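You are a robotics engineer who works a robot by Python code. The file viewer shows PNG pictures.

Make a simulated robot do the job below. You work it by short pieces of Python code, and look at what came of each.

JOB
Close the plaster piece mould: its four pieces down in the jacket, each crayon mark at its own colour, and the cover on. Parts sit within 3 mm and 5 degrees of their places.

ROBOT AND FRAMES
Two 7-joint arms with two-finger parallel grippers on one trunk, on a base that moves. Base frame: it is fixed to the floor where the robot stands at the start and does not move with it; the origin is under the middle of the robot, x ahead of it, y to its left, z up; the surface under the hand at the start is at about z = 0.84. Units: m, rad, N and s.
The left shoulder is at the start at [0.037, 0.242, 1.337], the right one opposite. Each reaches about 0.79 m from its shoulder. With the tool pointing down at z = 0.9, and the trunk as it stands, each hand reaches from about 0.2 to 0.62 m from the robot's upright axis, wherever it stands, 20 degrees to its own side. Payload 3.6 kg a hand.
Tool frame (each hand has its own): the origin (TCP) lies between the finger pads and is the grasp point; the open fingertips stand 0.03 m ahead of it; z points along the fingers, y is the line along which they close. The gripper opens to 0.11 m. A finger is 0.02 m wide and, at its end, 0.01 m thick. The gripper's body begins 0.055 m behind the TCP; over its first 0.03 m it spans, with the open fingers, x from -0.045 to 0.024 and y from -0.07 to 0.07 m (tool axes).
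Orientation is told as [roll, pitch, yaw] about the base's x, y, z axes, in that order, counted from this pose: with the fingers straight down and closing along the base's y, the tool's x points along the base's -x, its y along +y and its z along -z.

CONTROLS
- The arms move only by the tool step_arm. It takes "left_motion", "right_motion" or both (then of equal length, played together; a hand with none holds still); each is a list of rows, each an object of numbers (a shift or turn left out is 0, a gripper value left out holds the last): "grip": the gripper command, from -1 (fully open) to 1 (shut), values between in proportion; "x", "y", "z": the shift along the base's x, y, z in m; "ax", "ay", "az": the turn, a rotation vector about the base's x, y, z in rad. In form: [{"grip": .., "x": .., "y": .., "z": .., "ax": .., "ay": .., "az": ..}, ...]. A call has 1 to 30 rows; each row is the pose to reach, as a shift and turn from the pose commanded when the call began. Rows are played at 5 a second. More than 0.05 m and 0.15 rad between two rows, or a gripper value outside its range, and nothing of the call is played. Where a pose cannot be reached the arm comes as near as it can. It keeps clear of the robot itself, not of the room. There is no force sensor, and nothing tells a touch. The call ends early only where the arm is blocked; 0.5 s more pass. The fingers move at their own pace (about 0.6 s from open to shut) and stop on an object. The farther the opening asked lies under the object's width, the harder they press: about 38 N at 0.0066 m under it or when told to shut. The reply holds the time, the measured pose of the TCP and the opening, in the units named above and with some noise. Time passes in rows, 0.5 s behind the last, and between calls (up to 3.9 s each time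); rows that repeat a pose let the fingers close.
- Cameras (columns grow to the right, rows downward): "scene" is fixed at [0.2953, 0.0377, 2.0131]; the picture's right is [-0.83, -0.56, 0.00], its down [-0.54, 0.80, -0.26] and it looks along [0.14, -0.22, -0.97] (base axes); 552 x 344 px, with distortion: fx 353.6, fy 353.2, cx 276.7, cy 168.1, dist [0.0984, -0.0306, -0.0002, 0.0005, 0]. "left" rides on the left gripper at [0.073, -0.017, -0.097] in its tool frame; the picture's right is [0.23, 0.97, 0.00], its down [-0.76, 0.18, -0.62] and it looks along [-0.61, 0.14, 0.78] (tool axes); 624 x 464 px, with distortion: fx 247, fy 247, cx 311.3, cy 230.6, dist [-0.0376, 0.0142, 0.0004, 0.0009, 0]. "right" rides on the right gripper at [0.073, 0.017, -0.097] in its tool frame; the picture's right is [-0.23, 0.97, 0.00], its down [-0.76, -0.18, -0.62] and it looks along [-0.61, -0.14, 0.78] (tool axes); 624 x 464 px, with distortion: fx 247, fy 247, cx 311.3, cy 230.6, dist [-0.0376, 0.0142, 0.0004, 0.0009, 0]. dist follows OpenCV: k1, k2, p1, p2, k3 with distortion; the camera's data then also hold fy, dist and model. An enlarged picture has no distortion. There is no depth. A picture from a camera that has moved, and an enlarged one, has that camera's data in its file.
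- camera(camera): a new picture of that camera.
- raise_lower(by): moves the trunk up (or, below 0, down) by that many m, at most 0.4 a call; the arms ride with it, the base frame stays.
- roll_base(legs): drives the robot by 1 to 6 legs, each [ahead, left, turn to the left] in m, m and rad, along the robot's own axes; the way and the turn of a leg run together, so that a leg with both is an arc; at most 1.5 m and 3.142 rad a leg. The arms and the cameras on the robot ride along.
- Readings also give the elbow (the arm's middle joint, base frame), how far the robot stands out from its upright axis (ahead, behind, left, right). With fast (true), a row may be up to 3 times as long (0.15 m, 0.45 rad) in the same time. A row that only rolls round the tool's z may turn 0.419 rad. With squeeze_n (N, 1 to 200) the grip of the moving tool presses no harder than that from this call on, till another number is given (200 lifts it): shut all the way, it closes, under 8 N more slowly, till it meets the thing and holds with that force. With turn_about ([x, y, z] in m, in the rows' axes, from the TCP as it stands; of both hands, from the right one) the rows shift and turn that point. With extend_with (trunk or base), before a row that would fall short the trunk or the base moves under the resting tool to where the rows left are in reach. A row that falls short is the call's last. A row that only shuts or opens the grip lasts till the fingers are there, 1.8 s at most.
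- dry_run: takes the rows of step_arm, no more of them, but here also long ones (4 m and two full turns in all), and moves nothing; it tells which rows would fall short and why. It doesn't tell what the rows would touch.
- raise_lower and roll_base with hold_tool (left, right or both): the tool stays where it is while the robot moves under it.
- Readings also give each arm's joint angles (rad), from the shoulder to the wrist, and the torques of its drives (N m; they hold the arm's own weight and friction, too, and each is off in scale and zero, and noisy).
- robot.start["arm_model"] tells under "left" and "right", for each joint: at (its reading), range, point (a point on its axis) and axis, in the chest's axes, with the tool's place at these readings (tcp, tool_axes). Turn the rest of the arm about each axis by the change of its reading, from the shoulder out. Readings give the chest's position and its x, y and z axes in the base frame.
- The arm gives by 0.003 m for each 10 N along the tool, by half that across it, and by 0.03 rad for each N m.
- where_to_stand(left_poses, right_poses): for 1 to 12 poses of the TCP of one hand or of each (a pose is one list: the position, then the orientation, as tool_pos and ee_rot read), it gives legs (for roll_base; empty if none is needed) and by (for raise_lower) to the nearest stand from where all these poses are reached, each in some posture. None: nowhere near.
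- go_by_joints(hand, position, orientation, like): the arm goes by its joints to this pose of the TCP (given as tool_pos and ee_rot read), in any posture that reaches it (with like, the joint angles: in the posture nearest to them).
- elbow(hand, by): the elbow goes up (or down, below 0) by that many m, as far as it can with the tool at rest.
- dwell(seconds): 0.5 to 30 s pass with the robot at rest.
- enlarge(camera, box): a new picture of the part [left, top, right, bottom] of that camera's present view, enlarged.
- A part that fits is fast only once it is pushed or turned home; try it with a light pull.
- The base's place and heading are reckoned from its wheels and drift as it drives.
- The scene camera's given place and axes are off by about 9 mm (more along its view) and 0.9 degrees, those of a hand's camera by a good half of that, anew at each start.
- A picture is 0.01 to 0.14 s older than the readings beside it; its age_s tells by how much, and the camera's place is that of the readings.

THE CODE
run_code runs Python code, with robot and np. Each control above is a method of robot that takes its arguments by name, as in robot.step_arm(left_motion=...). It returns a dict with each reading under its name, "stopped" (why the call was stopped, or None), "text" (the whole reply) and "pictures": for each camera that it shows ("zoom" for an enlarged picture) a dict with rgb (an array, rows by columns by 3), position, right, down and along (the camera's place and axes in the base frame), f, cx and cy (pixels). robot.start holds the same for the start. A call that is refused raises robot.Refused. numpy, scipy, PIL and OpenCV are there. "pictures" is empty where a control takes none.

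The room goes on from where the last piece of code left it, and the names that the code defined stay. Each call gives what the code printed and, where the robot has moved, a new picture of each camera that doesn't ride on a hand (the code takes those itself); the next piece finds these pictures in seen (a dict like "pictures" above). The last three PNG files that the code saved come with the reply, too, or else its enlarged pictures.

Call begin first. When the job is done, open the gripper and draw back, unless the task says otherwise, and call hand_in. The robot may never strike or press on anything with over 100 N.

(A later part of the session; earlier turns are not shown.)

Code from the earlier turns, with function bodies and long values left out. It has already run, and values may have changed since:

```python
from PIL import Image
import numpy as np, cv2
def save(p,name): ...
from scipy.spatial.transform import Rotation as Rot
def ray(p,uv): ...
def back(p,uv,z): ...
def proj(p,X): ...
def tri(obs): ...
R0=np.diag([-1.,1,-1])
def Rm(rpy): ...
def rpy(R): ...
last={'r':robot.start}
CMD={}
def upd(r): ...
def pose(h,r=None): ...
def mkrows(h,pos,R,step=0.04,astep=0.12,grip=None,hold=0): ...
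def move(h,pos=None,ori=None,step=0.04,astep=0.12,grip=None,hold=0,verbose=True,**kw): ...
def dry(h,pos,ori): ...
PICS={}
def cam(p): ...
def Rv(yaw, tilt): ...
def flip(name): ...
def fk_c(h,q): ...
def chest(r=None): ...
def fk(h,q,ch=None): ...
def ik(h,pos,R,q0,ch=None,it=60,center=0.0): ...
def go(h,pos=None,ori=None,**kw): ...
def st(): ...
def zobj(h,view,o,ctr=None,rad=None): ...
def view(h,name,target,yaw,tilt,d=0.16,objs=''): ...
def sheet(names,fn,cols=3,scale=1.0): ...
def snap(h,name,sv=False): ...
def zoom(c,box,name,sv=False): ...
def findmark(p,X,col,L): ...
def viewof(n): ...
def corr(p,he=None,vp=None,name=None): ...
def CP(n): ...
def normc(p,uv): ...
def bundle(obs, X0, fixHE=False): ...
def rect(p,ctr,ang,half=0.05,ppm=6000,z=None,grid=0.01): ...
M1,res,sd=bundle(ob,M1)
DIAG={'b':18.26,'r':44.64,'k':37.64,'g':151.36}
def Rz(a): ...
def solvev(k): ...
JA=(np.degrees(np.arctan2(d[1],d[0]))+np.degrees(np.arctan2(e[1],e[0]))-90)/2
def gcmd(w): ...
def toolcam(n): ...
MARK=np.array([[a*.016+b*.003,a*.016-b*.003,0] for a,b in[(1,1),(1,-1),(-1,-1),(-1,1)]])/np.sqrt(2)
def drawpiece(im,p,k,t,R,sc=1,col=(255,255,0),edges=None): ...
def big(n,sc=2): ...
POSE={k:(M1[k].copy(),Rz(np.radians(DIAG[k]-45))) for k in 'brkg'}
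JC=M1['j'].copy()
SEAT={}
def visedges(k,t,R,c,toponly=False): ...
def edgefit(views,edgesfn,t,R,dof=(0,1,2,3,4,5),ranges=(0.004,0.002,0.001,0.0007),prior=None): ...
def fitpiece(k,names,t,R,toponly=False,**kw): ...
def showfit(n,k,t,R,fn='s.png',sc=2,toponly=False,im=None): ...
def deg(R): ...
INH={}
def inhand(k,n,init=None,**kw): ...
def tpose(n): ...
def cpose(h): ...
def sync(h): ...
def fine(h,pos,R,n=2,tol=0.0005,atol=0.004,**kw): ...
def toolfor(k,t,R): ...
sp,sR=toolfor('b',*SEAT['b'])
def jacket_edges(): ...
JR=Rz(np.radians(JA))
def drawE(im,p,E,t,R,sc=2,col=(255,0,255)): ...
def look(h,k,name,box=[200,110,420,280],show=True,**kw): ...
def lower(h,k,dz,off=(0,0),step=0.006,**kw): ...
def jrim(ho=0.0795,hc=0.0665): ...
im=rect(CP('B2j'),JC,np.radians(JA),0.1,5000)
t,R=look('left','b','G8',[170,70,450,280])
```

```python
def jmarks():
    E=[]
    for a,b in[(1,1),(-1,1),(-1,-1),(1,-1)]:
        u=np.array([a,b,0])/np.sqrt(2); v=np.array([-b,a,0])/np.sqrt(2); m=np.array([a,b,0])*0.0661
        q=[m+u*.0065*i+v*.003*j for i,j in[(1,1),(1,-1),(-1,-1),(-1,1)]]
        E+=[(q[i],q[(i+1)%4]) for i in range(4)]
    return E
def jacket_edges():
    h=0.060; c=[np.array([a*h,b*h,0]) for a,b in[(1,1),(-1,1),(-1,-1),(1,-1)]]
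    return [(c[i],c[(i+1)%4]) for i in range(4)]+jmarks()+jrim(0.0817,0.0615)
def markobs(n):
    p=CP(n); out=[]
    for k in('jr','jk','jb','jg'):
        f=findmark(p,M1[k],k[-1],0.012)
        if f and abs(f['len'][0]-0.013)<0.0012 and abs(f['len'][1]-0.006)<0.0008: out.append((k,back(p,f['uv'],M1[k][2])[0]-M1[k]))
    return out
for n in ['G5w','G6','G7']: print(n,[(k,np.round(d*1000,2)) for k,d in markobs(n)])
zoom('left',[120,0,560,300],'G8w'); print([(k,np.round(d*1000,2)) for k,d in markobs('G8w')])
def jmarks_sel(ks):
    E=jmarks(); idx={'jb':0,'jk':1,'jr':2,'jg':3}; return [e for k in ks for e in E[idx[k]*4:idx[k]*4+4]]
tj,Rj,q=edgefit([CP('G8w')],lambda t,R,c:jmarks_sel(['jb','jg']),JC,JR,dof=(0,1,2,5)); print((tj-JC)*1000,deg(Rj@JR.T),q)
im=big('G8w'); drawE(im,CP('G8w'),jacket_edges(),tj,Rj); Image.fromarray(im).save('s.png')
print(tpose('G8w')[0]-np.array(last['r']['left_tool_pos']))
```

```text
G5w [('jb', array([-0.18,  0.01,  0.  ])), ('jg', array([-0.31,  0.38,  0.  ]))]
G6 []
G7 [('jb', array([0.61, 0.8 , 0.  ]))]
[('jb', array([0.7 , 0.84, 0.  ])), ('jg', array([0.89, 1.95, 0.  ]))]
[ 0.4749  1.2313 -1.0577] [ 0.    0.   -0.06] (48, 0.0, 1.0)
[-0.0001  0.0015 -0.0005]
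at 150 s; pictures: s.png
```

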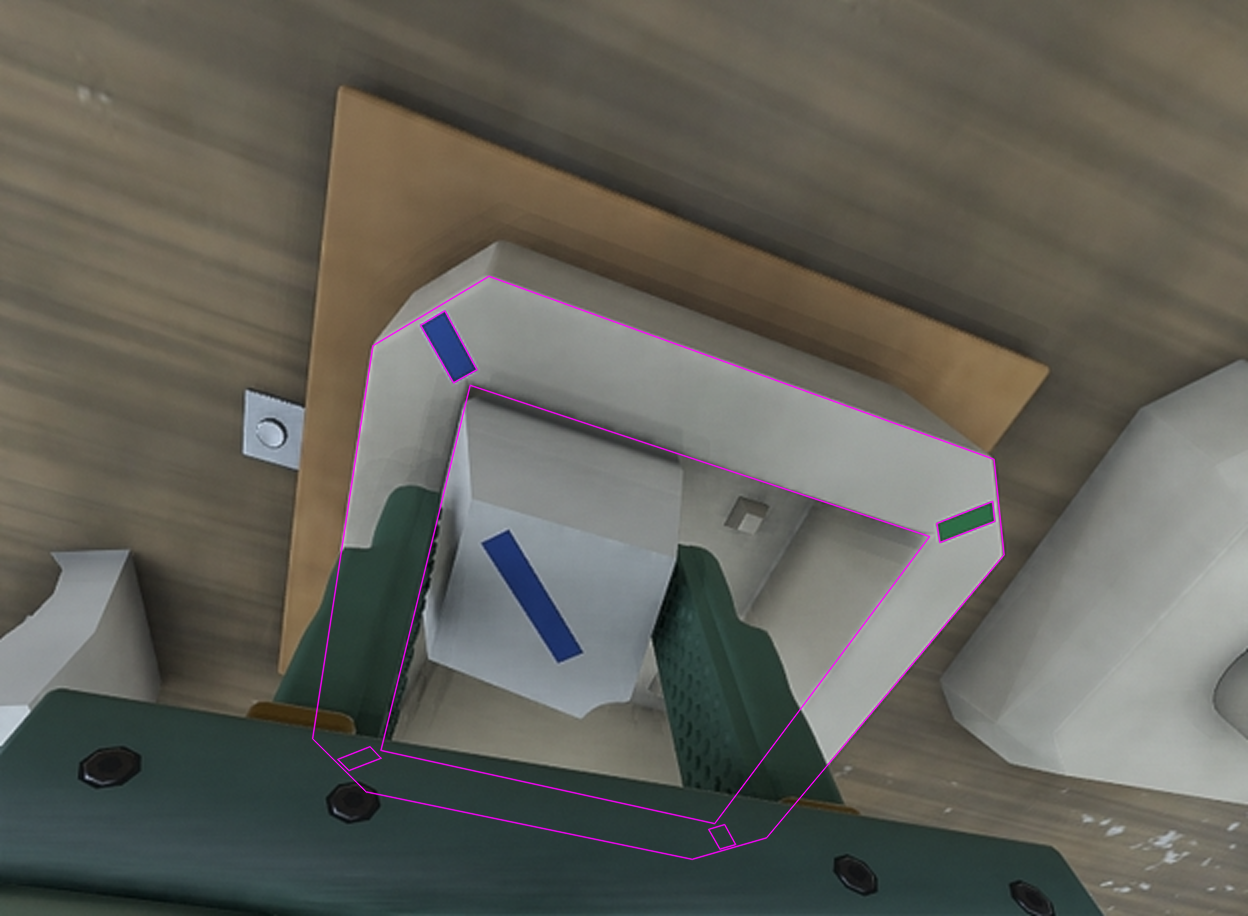

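```python
def upedges(k,t,R,c): return [(A,B) for A,B in visedges(k,t,R,c) if min(A[2],B[2])>-0.034]
def jfit(n,dof=(0,1,2)):
    ks=[k for k,d in markobs(n)]
    if len(ks)<2: 
        if not ks: return np.zeros(3),ks
        dof=(0,1)
    tj,Rj,q=edgefit([CP(n)],lambda t,R,c:jmarks_sel(ks),JC,JR,dof=dof); return tj-JC,ks
def rel(h,k,name,box=[120,0,560,300],show=True,zbox=[200,110,420,280]):
    zoom(h,zbox,name+'z'); zoom(h,box,name+'w')
    tp,tR=tpose(name+'z'); a,A=INH[k]
    t,R,q=edgefit([CP(name+'z')],lambda t,R,c:upedges(k,t,R,c),tp+tR@a,tR@A)
    INH[k]=(tR.T@(t-tp),tR.T@R)
    dj,ks=jfit(name+'w'); St,SR=SEAT[k]; e=t-dj-St
    print('inhand',np.round(INH[k][0]*1000,1),deg(R0@INH[k][1]),q,'jacket',np.round(dj*1000,1),ks)
    print(' seat err (piece axes, mm)',np.round(SR.T@e*1000,2),'bottom',np.round(SR.T@(e+R@[0,0,-.078]-[0,0,-.078])*1000,2),'deg',deg(SR.T@R))
    if show:
        im=big(name+'w'); drawE(im,CP(name+'w'),upedges(k,t,R,CP(name+'w')['position']),t,R,col=(255,255,0)); drawE(im,CP(name+'w'),jacket_edges(),JC+dj,JR); Image.fromarray(im).save('s.png')
    return e,R
def nudge(h,d,rv=None,step=0.003,hold=2,**kw):
    R=CMD[h][1] if rv is None else Rot.from_rotvec(rv).as_matrix()@CMD[h][1]
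    return move(h,CMD[h][0]+np.array(d),R,step=step,hold=hold,**kw)
e,R=rel('left','b','G9',show=False)
nudge('left',[-e[0],-e[1],-0.007]); e,R=rel('left','b','G10',show=False)
nudge('left',[0,0,-e[2]-0.0005],step=0.0015); e,R=rel('left','b','G11'); print(last['r']['left_joint torques'])
```

```text
inhand [ 1.5 -3.8  9.1] [ 0.24 -0.67 -4.44] (241, 0.027, 0.96) jacket [ 0.4  1.2 -1.1] ['jb', 'jg']
 seat err (piece axes, mm) [-0.47 -0.4  11.02] bottom [ 0.17 -0.75 11.02] deg [-0.26 -0.47  0.1 ]
left at [ 0.5695 -0.1646  0.9643] [-0.009  0.004  2.949] w 0.05 err [ 0.4  1.1 -0.3] [ 0.004 -0.     0.004]
inhand [ 1.5 -3.8  9.2] [ 0.25 -0.74 -4.42] (241, 0.02, 0.96) jacket [ 0.5 -0.3 -0.3] ['jb', 'jg']
 seat err (piece axes, mm) [ 0.36 -0.61  3.65] bottom [ 1.04 -1.02  3.65] deg [-0.3  -0.5   0.21]
left at [ 0.5692 -0.1639  0.9611] [-0.007  0.002  2.949] w 0.05 err [0.1 1.8 0.7] [0.003 0.002 0.004]
inhand [ 1.4 -3.8  9.1] [ 0.23 -0.62 -4.43] (241, 0.019, 0.96) jacket [-0.5  0.6 -0.8] ['jb', 'jg']
 seat err (piece axes, mm) [ 0.4  -0.24  0.15] bottom [ 1.06 -0.39  0.15] deg [-0.11 -0.48  0.19]
[11.13, 0.23, 9.02, 0.73, -0.1, 0.02, 0.04]
at 152 s; pictures: scene, s.png
```

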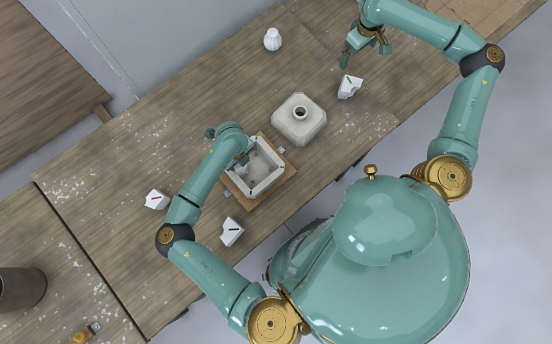

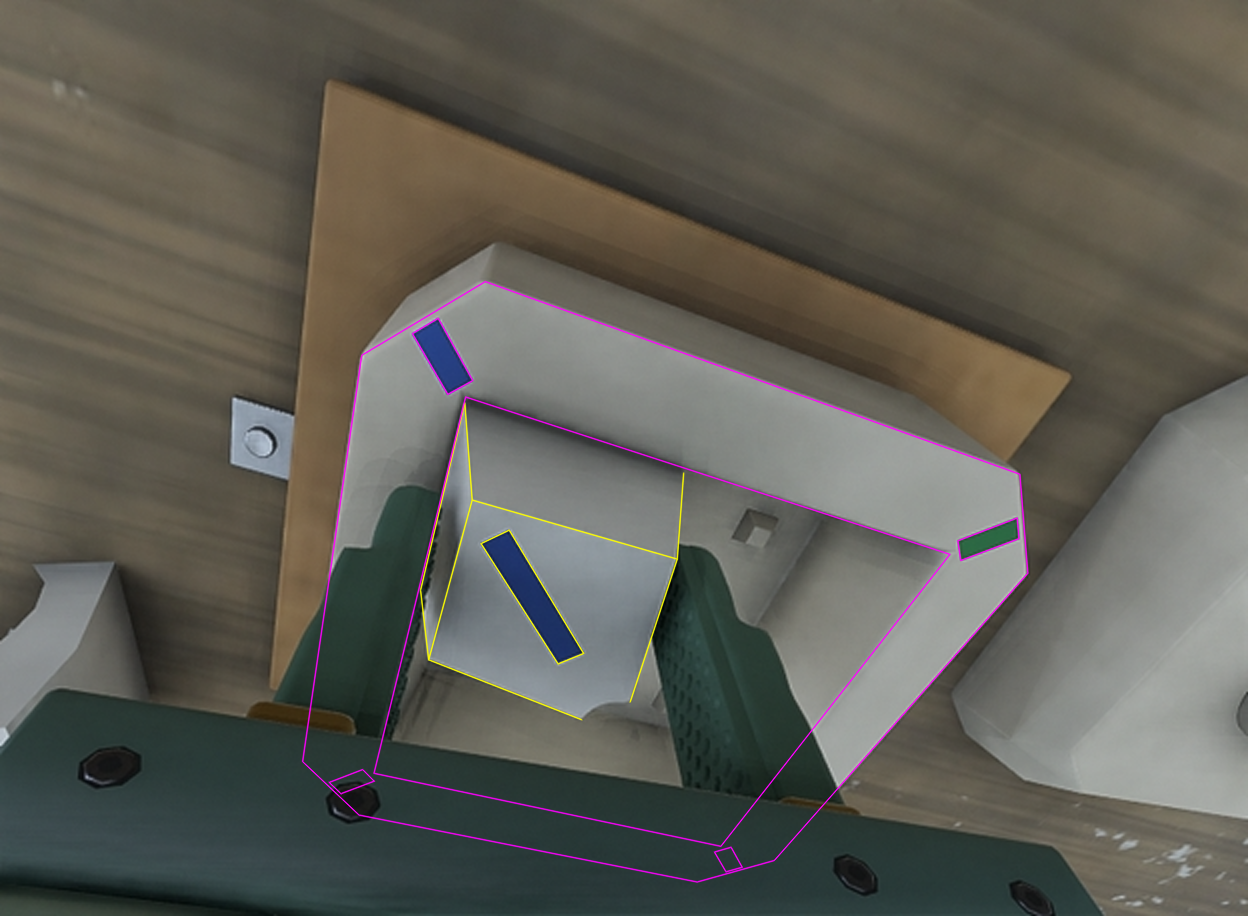

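```python
nudge('left',[0,0,-0.0007],step=0.001,hold=1)
move('left',grip=gcmd(0.064),hold=4)
e,R=rel('left','b','G12',show=False)
nudge('left',[0,0,0.04],step=0.01); nudge('left',[0,0,0.06],step=0.03)
def check(h,name,ks,box=[130,0,500,260],show=True):
    zoom(h,box,name); dj,mk=jfit(name); p=CP(name); im=big(name); print('jacket',np.round(dj*1000,1),mk)
    for k in ks:
        St,SR=SEAT[k]
        t,R,q=edgefit([p],lambda t,R,c:visedges(k,t,R,c,True),St+dj,SR,dof=(0,1,2,5))
        print(k,'err',np.round(SR.T@(t-dj-St)*1000,2),deg(SR.T@R),q)
        drawE(im,p,upedges(k,St+dj,SR,p['position']),St+dj,SR,col=(255,255,0))
    drawE(im,p,jmarks(),JC+dj,JR)
    if show: Image.fromarray(im).save('s.png')
check('left','G13','b')
```

```text
left at [ 0.5692 -0.164   0.9611] [-0.007  0.002  2.949] w 0.05 err [0.1 1.7 1.4] [0.003 0.002 0.004]
left at [ 0.5686 -0.1659  0.9606] [-0.007  0.002  2.949] w 0.0642 err [-0.5 -0.2  0.9] [0.003 0.002 0.004]
inhand [ 1.7 -4.3  8. ] [ 0.21 -0.46 -4.5 ] (241, 0.027, 0.99) jacket [ 0.5 -0.4 -1.6] ['jb', 'jg']
 seat err (piece axes, mm) [ 0.41 -0.25  0.2 ] bottom [ 0.72 -0.55  0.2 ] deg [-0.22 -0.23 -0.01]
left at [ 0.5682 -0.1655  1.0017] [-0.007  0.002  2.949] w 0.0642 err [-0.9  0.2  2. ] [0.003 0.002 0.004]
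left at [ 0.5696 -0.1649  1.0591] [-0.007  0.002  2.947] w 0.0642 err [ 0.5  0.8 -0.6] [0.003 0.002 0.002]
jacket [0.8 0.2 0.9] ['jb', 'jg']
b err [ 0.16 -0.51  0.57] [0.   0.   0.07] (146, 0.043, 0.92)
at 156 s; pictures: scene, s.png
```

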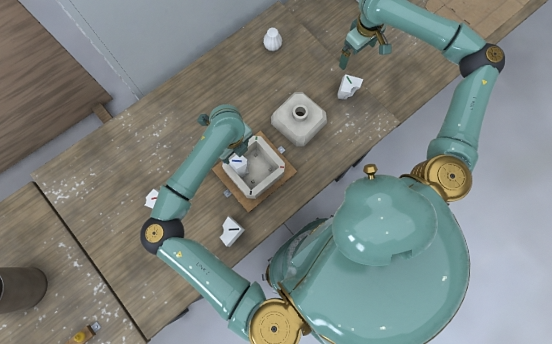

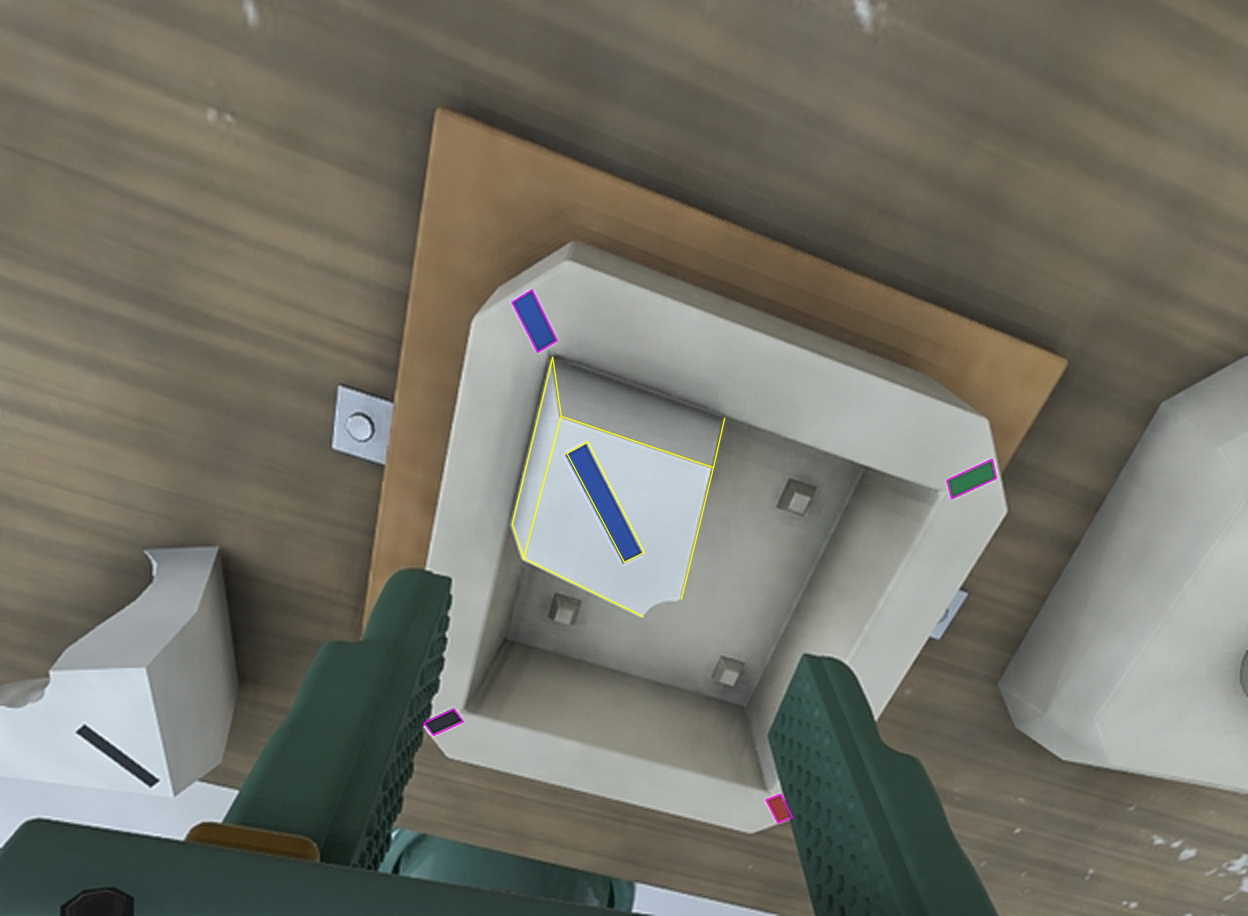

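```python
t,Rk=POSE['k']
gp=t+Rk@np.array([0.0104,0.0074,0.008]); gR=Rm([0,0,np.radians(DIAG['k']-45+4-90)])
print(gp,rpy(gR))
sync('left')
go('left',gp+[0,0,0.13],gR,grip=gcmd(0.088))
go('left',gp+[0,0,0.04],gR,step=0.025,hold=2)
zoom('left',[180,70,440,270],'H1z')
t,R,q=fitpiece('k',['H1z'],*POSE['k'],dof=(0,1,2,5)); print((t-POSE['k'][0])*1000,deg(R@POSE['k'][1].T),q)
showfit('H1z','k',t,R); st()
tp,tR=tpose('H1z'); want=t+R@np.array([0.0104,0.0074,0.008]); print('to go',(want-tp)*1000,deg(gR@tR.T))
```

```text
[0.4697 0.0242 0.9254] [ 0.      0.     -1.6294]
left at [0.4686 0.0246 1.0551] [ 0.     0.001 -1.637] w 0.0879 err [-1.1  0.4 -0.3] [ 0.001 -0.    -0.008]
left at [0.4694 0.0242 0.9655] [-0.003  0.    -1.632] w 0.0879 err [-0.3 -0.   0.1] [ 0.     0.003 -0.003]
[ 0.1665 -0.5889  1.5908] [ 0.    0.   -0.11] (268, 0.071, 0.96)
left [0.4694, 0.0242, 0.9655] [-0.003, 0.0, -1.632] 0.0879 [1.627, 0.942, -1.874, 2.365, 1.789, -1.618, 0.599] elbow [0.4888, 0.3037, 1.2259]
right [0.4318, -0.6207, 1.0991] [0.001, 0.001, -0.289] 0.1097 [1.77, 1.194, -1.552, 1.635, 2.314, -2.066, 1.143] elbow [0.1424, -0.6357, 1.2576]
chest [0.1377, -0.0896, 1.245] [0.9536, -0.2836, -0.1007] t 161.2
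to go [  0.6083   1.9026 -39.1651] [-0.01  0.06  0.02]
at 161 s; pictures: scene, s.png
```

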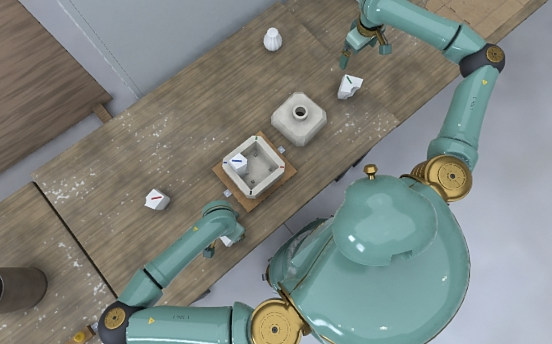

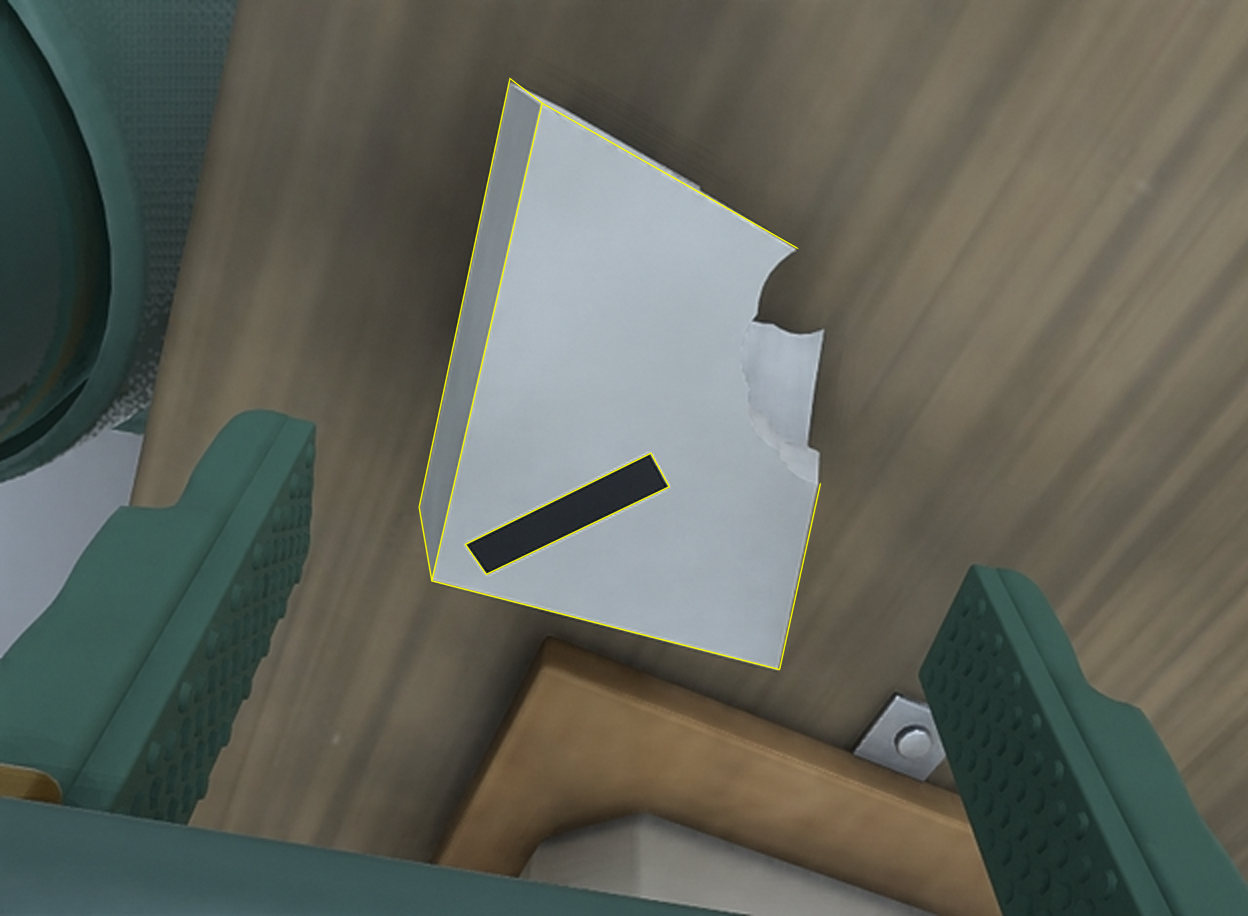

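```python
nudge('left',(want-tp)*[1,0.5,1],step=0.01)
zoom('left',[180,90,440,280],'H2z'); tp,tR=tpose('H2z'); t,R,q=fitpiece('k',['H2z'],*POSE['k'],dof=(0,1,2,5)); INH['k']=(tR.T@(t-tp),tR.T@R)
print('off',R.T@(t+R@np.array([0.0104,0.0074,0.008])-tp)*1000,q, INH['k'][0]*1000,deg(R0@INH['k'][1]))
move('left',grip=gcmd(0.072),hold=1)
move('left',grip=1,hold=6,squeeze_n=32)
zoom('left',[180,90,440,280],'H3z'); inhand('k','H3z')
nudge('left',[0,0,0.03],step=0.008)
zoom('left',[180,90,440,280],'H4z'); t,R=inhand('k','H4z'); showfit('H4z','k',t,R);
```

```text
left at [0.4716 0.0228 0.926 ] [-0.003  0.    -1.632] w 0.0879 err [ 1.3 -2.4 -0.2] [ 0.     0.003 -0.003]
off [-1.1609 -0.0913 -0.28  ] (317, 0.026, 0.99) [ -6.6767 -12.037    8.2985] [-0.07 -0.14 85.99]
left at [0.4716 0.0226 0.9259] [-0.001  0.002 -1.629] w 0.0721 err [ 1.3 -2.6 -0.3] [0.002 0.001 0.   ]
left at [0.4719 0.0224 0.9257] [-0.003  0.002 -1.629] w 0.0623 err [ 1.6 -2.8 -0.5] [0.002 0.003 0.   ]
inhand k [ -6.5 -10.4   8.2] [ 0.09 -0.21 86.45] world [0.461  0.0174 0.9161] [ 0.18  0.01 -6.83] (318, 0.026, 0.98)
left at [0.4698 0.0253 0.9552] [-0.003  0.002 -1.629] w 0.0623 err [-0.5  0.1 -1. ] [0.002 0.003 0.   ]
inhand k [ -6.5 -10.4   8.2] [ 0.05 -0.2  86.45] world [0.4599 0.019  0.948 ] [ 0.07  0.   -6.95] (318, 0.021, 0.97)
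at 167 s; pictures: scene, s.png
```

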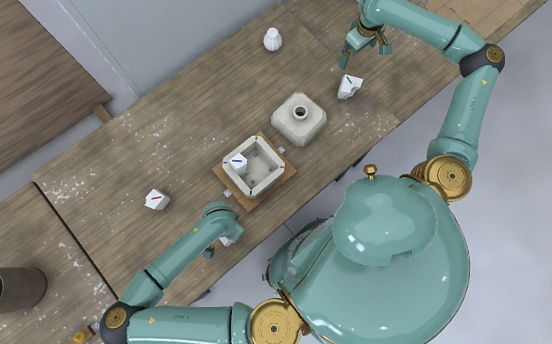

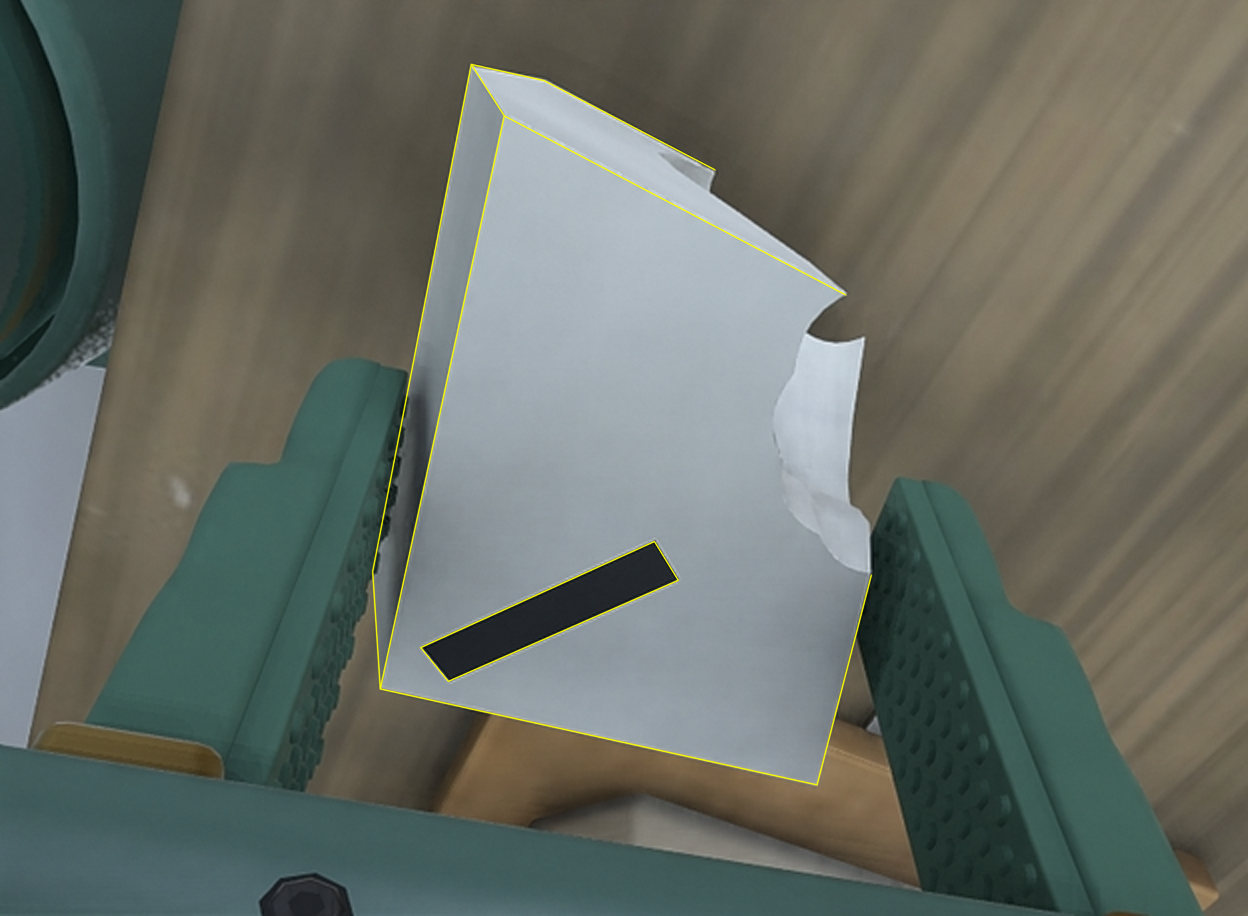

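```python
sp,sR=toolfor('k',*SEAT['k']); print(sp,rpy(sR))
go('left',[CMD['left'][0][0],CMD['left'][0][1],1.07],step=0.02)
r=go('left',[sp[0],sp[1],1.07],sR,astep=0.1,step=0.025,hold=2); st()
if r:
    e,R=rel('left','k','H5',box=[100,0,540,300],zbox=[180,90,440,280])
```

```text
[ 0.5056 -0.1534  0.9607] [-0.0036 -0.0007  2.9303]
left at [0.4697 0.025  1.0697] [-0.003  0.002 -1.629] w 0.0623 err [-0.6 -0.2 -0.3] [0.002 0.003 0.   ]
left at [ 0.5061 -0.1542  1.0688] [ 0.002 -0.003  2.93 ] w 0.0623 err [ 0.5 -0.8 -1.2] [-0.005  0.003 -0.   ]
left [0.5061, -0.1542, 1.0688] [0.002, -0.003, 2.93] 0.0623 [1.628, 0.372, -1.466, 1.873, 2.248, -2.049, -0.878] elbow [0.5404, 0.1345, 1.2337]
right [0.432, -0.6206, 1.099] [0.001, 0.001, -0.289] 0.1097 [1.772, 1.194, -1.552, 1.635, 2.316, -2.07, 1.145] elbow [0.1434, -0.6364, 1.2564]
chest [0.1381, -0.09, 1.2439] [0.9536, -0.2836, -0.1013] t 172.8
inhand [ -6.4 -10.3   8.3] [-0.79 -0.2  86.45] (268, 0.019, 0.95) jacket [-1.  -0.1  0. ] ['jg']
 seat err (piece axes, mm) [  1.02   1.18 108.02] bottom [  1.38  -0.14 108.03] deg [-0.97 -0.27 -0.01]
at 173 s; pictures: scene, s.png
```

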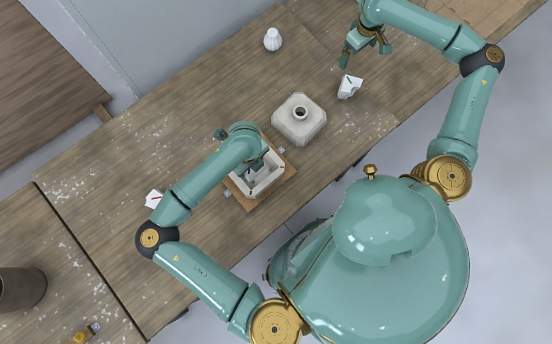

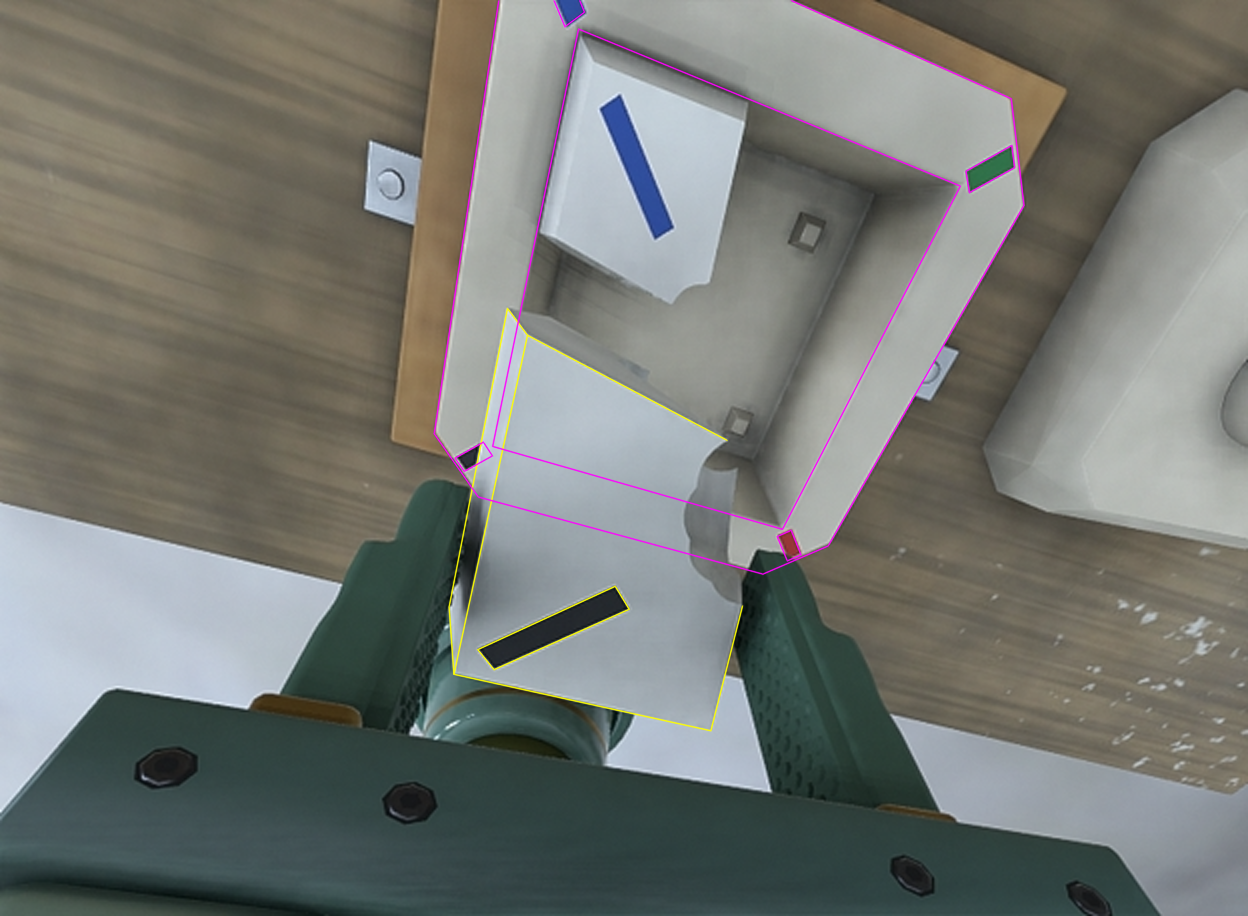

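```python
def servo(h,k,e,R,dz,off=(0,0),step=0.006,gain=1.0,rot=True):
    St,SR=SEAT[k]; a,A=INH[k]
    dR=Rot.from_matrix(SR@R.T).as_rotvec()*(1 if rot else 0)
    tR=R@A.T; tR2=Rot.from_rotvec(dR).as_matrix()@tR
    d=(SR@np.array([off[0],off[1],dz])-e); d[:2]*=gain
    d=d-(tR2@a-tR@a)
    return nudge(h,d,dR,step=step)
BX=dict(box=[100,0,540,300],zbox=[180,90,440,280])
servo('left','k',e,R,0.05,(0.0015,0),step=0.012); e,R=rel('left','k','H6',show=False,**BX)
servo('left','k',e,R,0.02,(0.001,0),step=0.008); e,R=rel('left','k','H7',show=False,**BX)
servo('left','k',e,R,0.008,(0.0003,0),step=0.004); e,R=rel('left','k','H8',**BX)
```

```text
left at [ 0.5026 -0.153   1.0102] [-0.002  0.014  2.93 ] w 0.0623 err [-1.6  0.6 -1.8] [-0.005  0.004 -0.001]
inhand [ -6.3 -10.4   8.3] [-0.77 -0.22 86.44] (268, 0.034, 0.96) jacket [-0.2 -0.1  0. ] ['jg']
 seat err (piece axes, mm) [ 0.5  -2.07 50.82] bottom [ 0.41 -1.94 50.82] deg [ 0.1   0.07 -0.04]
left at [ 0.506  -0.1556  0.9802] [-0.004  0.014  2.928] w 0.0623 err [-0.1 -1.  -1. ] [-0.002  0.001 -0.003]
inhand [ -6.2 -10.3   8.2] [-0.77 -0.21 86.45] (268, 0.027, 0.94) jacket [-0.7  0.1  0. ] ['jg']
 seat err (piece axes, mm) [ 1.38  0.53 19.3 ] bottom [ 1.24  0.68 19.3 ] deg [ 0.11  0.1  -0.04]
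left at [ 0.5043 -0.1541  0.9694] [-0.004  0.014  2.93 ] w 0.0623 err [-1.6 -0.7 -0.5] [-0.001 -0.001 -0.002]
inhand [ -6.3 -10.3   8.3] [-1.15 -0.22 86.53] (268, 0.041, 0.94) jacket [0. 0. 0.] []
 seat err (piece axes, mm) [1.28 1.04 7.45] bottom [1.18 0.6  7.45] deg [-0.33  0.07  0.17]
at 177 s; pictures: scene, s.png
```

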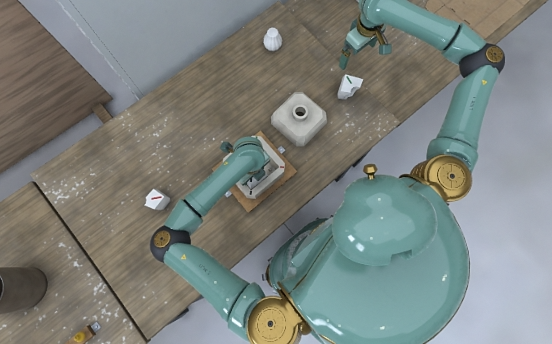

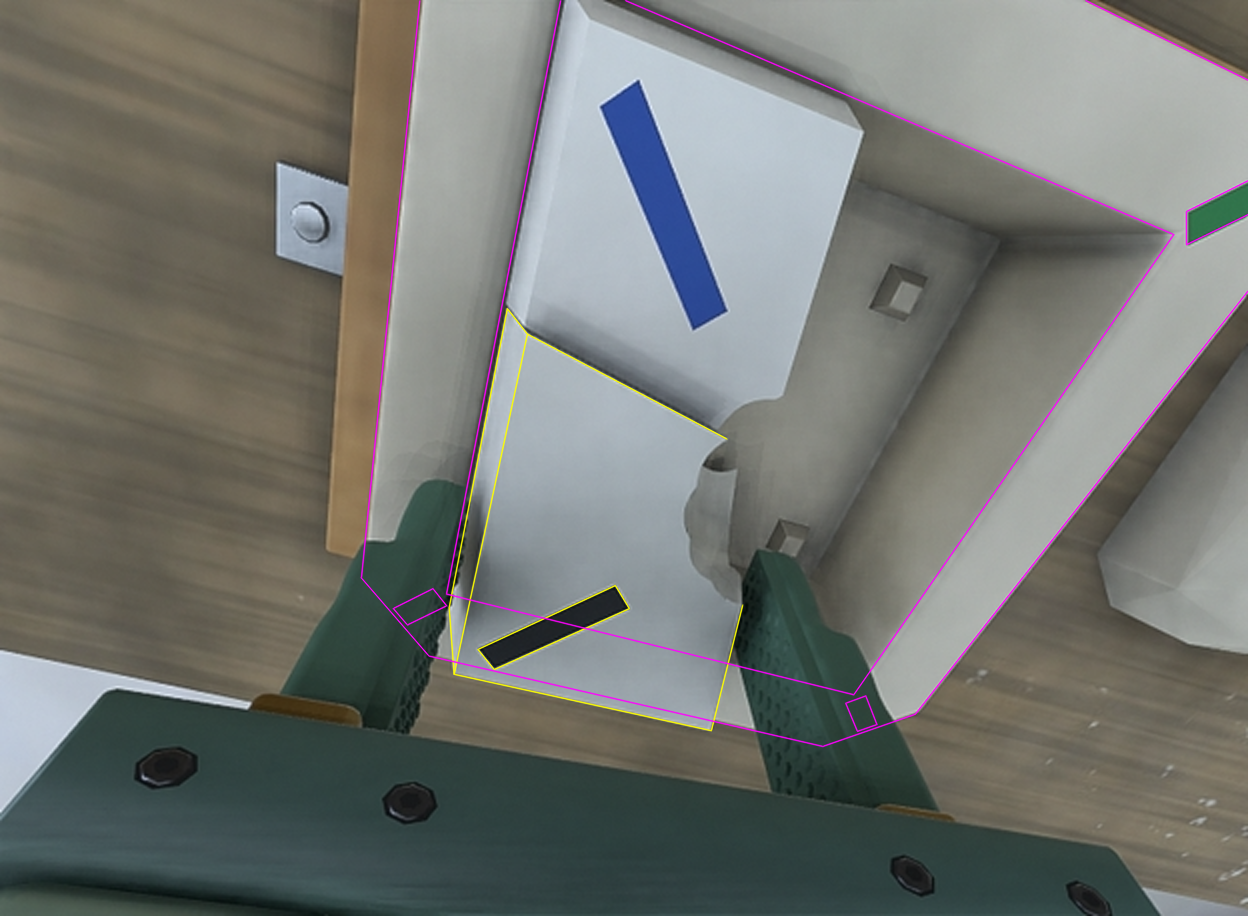

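```python
DONE=['b']
def jfit(n,dof=(0,1,2)):
    ks=[k for k,d in markobs(n)]
    E=jmarks_sel(ks)+jrim(0.0817,0.0615)
    for k in DONE:
        St,SR=SEAT[k]; E+=[(JR.T@(St+SR@MARK[i]-JC),JR.T@(St+SR@MARK[(i+1)%4]-JC)) for i in range(4)]*2
    tj,Rj,q=edgefit([CP(n)],lambda t,R,c:E,JC,JR,dof=dof,ranges=(0.002,0.001,0.0007)); return tj-JC,(ks,q)
BX=dict(box=[100,0,600,300],zbox=[180,90,440,280])
e,R=rel('left','k','H9',show=False,**BX)
servo('left','k',e,R,0.003,(0.0,0),step=0.002,gain=0.7,rot=False); e,R=rel('left','k','H10',show=False,**BX)
servo('left','k',e,R,-0.0005,(0.0,0),step=0.0015,gain=0.5,rot=False); e,R=rel('left','k','H11',**BX); print(last['r']['left_joint torques'])
```

```text
inhand [ -6.3 -10.3   8.3] [-1.15 -0.22 86.54] (268, 0.042, 0.94) jacket [-0.5 -0.2  0.1] (['jg'], (390, 0.051, 0.79))
 seat err (piece axes, mm) [0.98 1.5  7.34] bottom [0.89 1.05 7.34] deg [-0.33  0.07  0.18]
left at [ 0.5047 -0.1531  0.9653] [-0.002  0.014  2.93 ] w 0.0623 err [-0.3 -0.6 -0.3] [-0.003 -0.001 -0.002]
inhand [ -6.2 -10.3   8.2] [-1.03 -0.23 86.46] (268, 0.035, 0.96) jacket [-0.4 -0.3  0.7] (['jg'], (407, 0.052, 0.76))
 seat err (piece axes, mm) [-0.33 -0.24  4.03] bottom [-0.45 -0.57  4.03] deg [-0.24  0.09  0.03]
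left at [ 0.5034 -0.1542  0.9603] [-0.002  0.016  2.93 ] w 0.0623 err [-1.7 -1.5 -0.8] [-0.003 -0.003 -0.002]
inhand [ -5.8 -10.4   7.7] [-1.57 -0.33 86.33] (268, 0.039, 0.93) jacket [ 0.4 -0.1 -0.8] (['jg'], (409, 0.096, 0.76))
 seat err (piece axes, mm) [-0.09  0.69  0.52] bottom [ 0.14 -0.19  0.52] deg [-0.65 -0.18 -0.17]
[10.53, 0.13, 9.11, 0.86, -0.01, 0.03, 0.01]
at 179 s; pictures: scene, s.png
```

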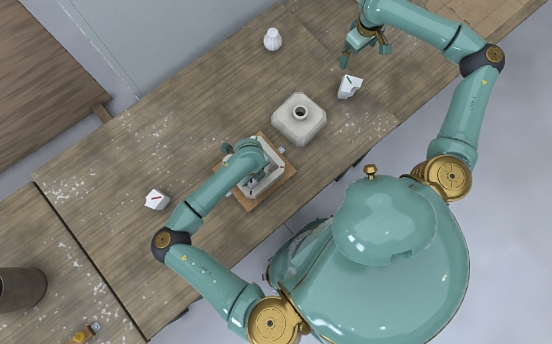

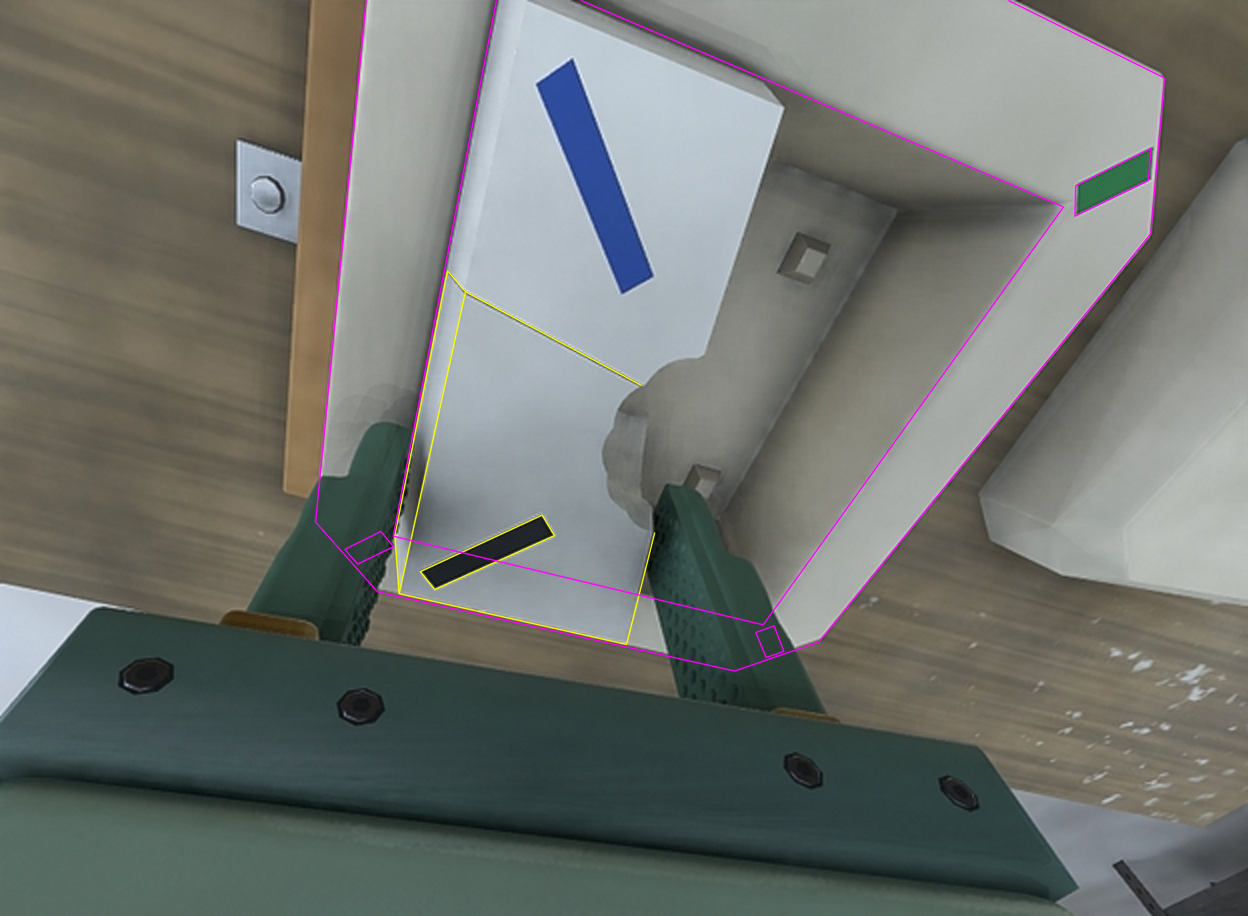

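```python
move('left',grip=gcmd(0.076),hold=4)
nudge('left',[0,0,0.04],step=0.01); nudge('left',[0.01,0,0.06],step=0.03)
check('left','H12','bk',box=[130,0,520,270]); DONE=['b','k']
```

```text
left at [ 0.5033 -0.1537  0.9599] [-0.002  0.014  2.93 ] w 0.0761 err [-1.8 -1.  -1.2] [-0.003 -0.001 -0.002]
left at [ 0.5037 -0.153   0.9996] [-0.002  0.014  2.928] w 0.0761 err [-1.4 -0.3 -1.5] [-0.003 -0.001 -0.004]
left at [ 0.515  -0.1524  1.0623] [-0.002  0.014  2.93 ] w 0.0761 err [-0.1  0.3  1.2] [-0.003 -0.001 -0.002]
jacket [ 0.1  0.5 -0.3] (['jb', 'jg'], (523, 0.068, 0.91))
b err [ 0.38 -0.07 -0.99] [0.   0.   0.29] (137, 0.007, 0.98)
k err [-0.04  0.82  1.87] [ 0.   0.  -0.2] (177, 0.063, 0.82)
at 183 s; pictures: scene, s.png
```

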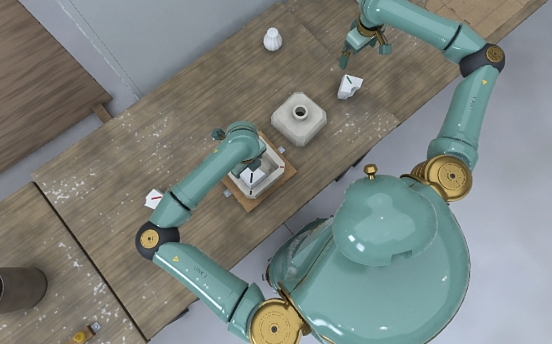

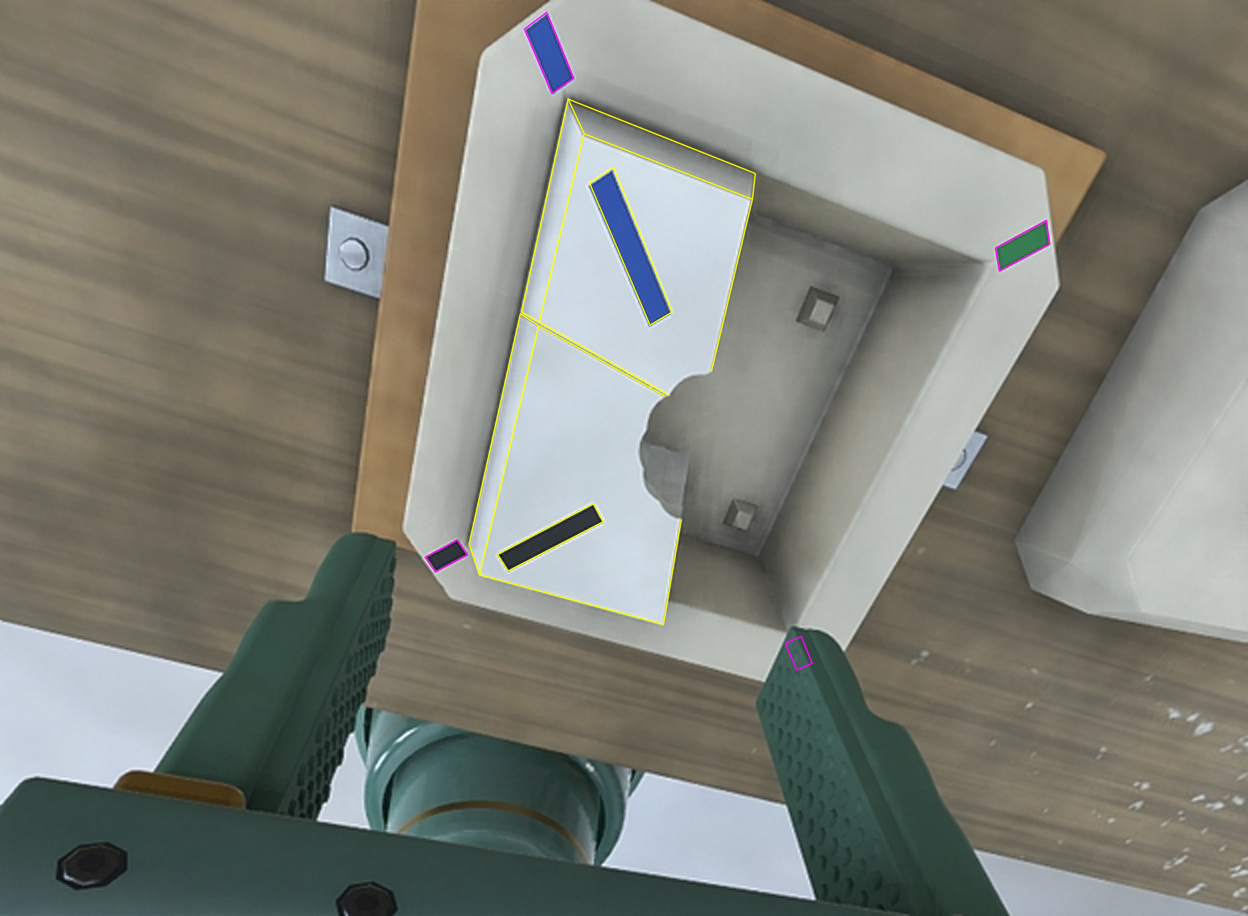

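```python
t,Rk=POSE['r']; GO=np.array([0.0053,-0.002,0.008])
gp=t+Rk@GO; gR=Rm([0,0,np.radians(DIAG['r']-45-1.5-90)])
print(gp,rpy(gR))
go('left',gp+[0,0,0.13],gR,grip=gcmd(0.078))
go('left',gp+[0,0,0.04],gR,step=0.025,hold=2)
zoom('left',[180,70,440,270],'I1z')
t,R,q=fitpiece('r',['I1z'],*POSE['r'],dof=(0,1,2,5)); print((t-POSE['r'][0])*1000,deg(R@POSE['r'][1].T),q)
showfit('I1z','r',t,R); st()
tp,tR=tpose('I1z'); want=t+R@GO; print('to go',(want-tp)*1000,deg(gR@tR.T))
```

```text
[0.7244 0.0711 0.9253] [ 0.      0.     -1.6033]
left at [0.725  0.0715 1.055 ] [ 0.    -0.001 -1.609] w 0.0783 err [ 0.6  0.4 -0.3] [-0.001  0.    -0.006]
left at [0.7247 0.0693 0.9649] [-0.001 -0.001 -1.613] w 0.0783 err [ 0.3 -1.8 -0.4] [-0.001  0.001 -0.01 ]
[-0.4535 -0.1264  0.3326] [ 0.    0.   -0.02] (279, 0.007, 1.0)
left [0.7247, 0.0693, 0.9649] [-0.001, -0.001, -1.613] 0.0783 [1.501, 0.782, -1.581, 1.312, 2.002, -1.696, -0.269] elbow [0.5106, 0.2569, 1.1996]
right [0.4319, -0.6207, 1.099] [0.001, 0.001, -0.289] 0.1097 [1.768, 1.194, -1.552, 1.635, 2.313, -2.066, 1.143] elbow [0.144, -0.6373, 1.2592]
chest [0.1383, -0.091, 1.2456] [0.9537, -0.2836, -0.1004] t 188.2
to go [ -1.0052   1.7131 -39.2078] [-0.02 -0.02  0.55]
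at 188 s; pictures: scene, s.png
```

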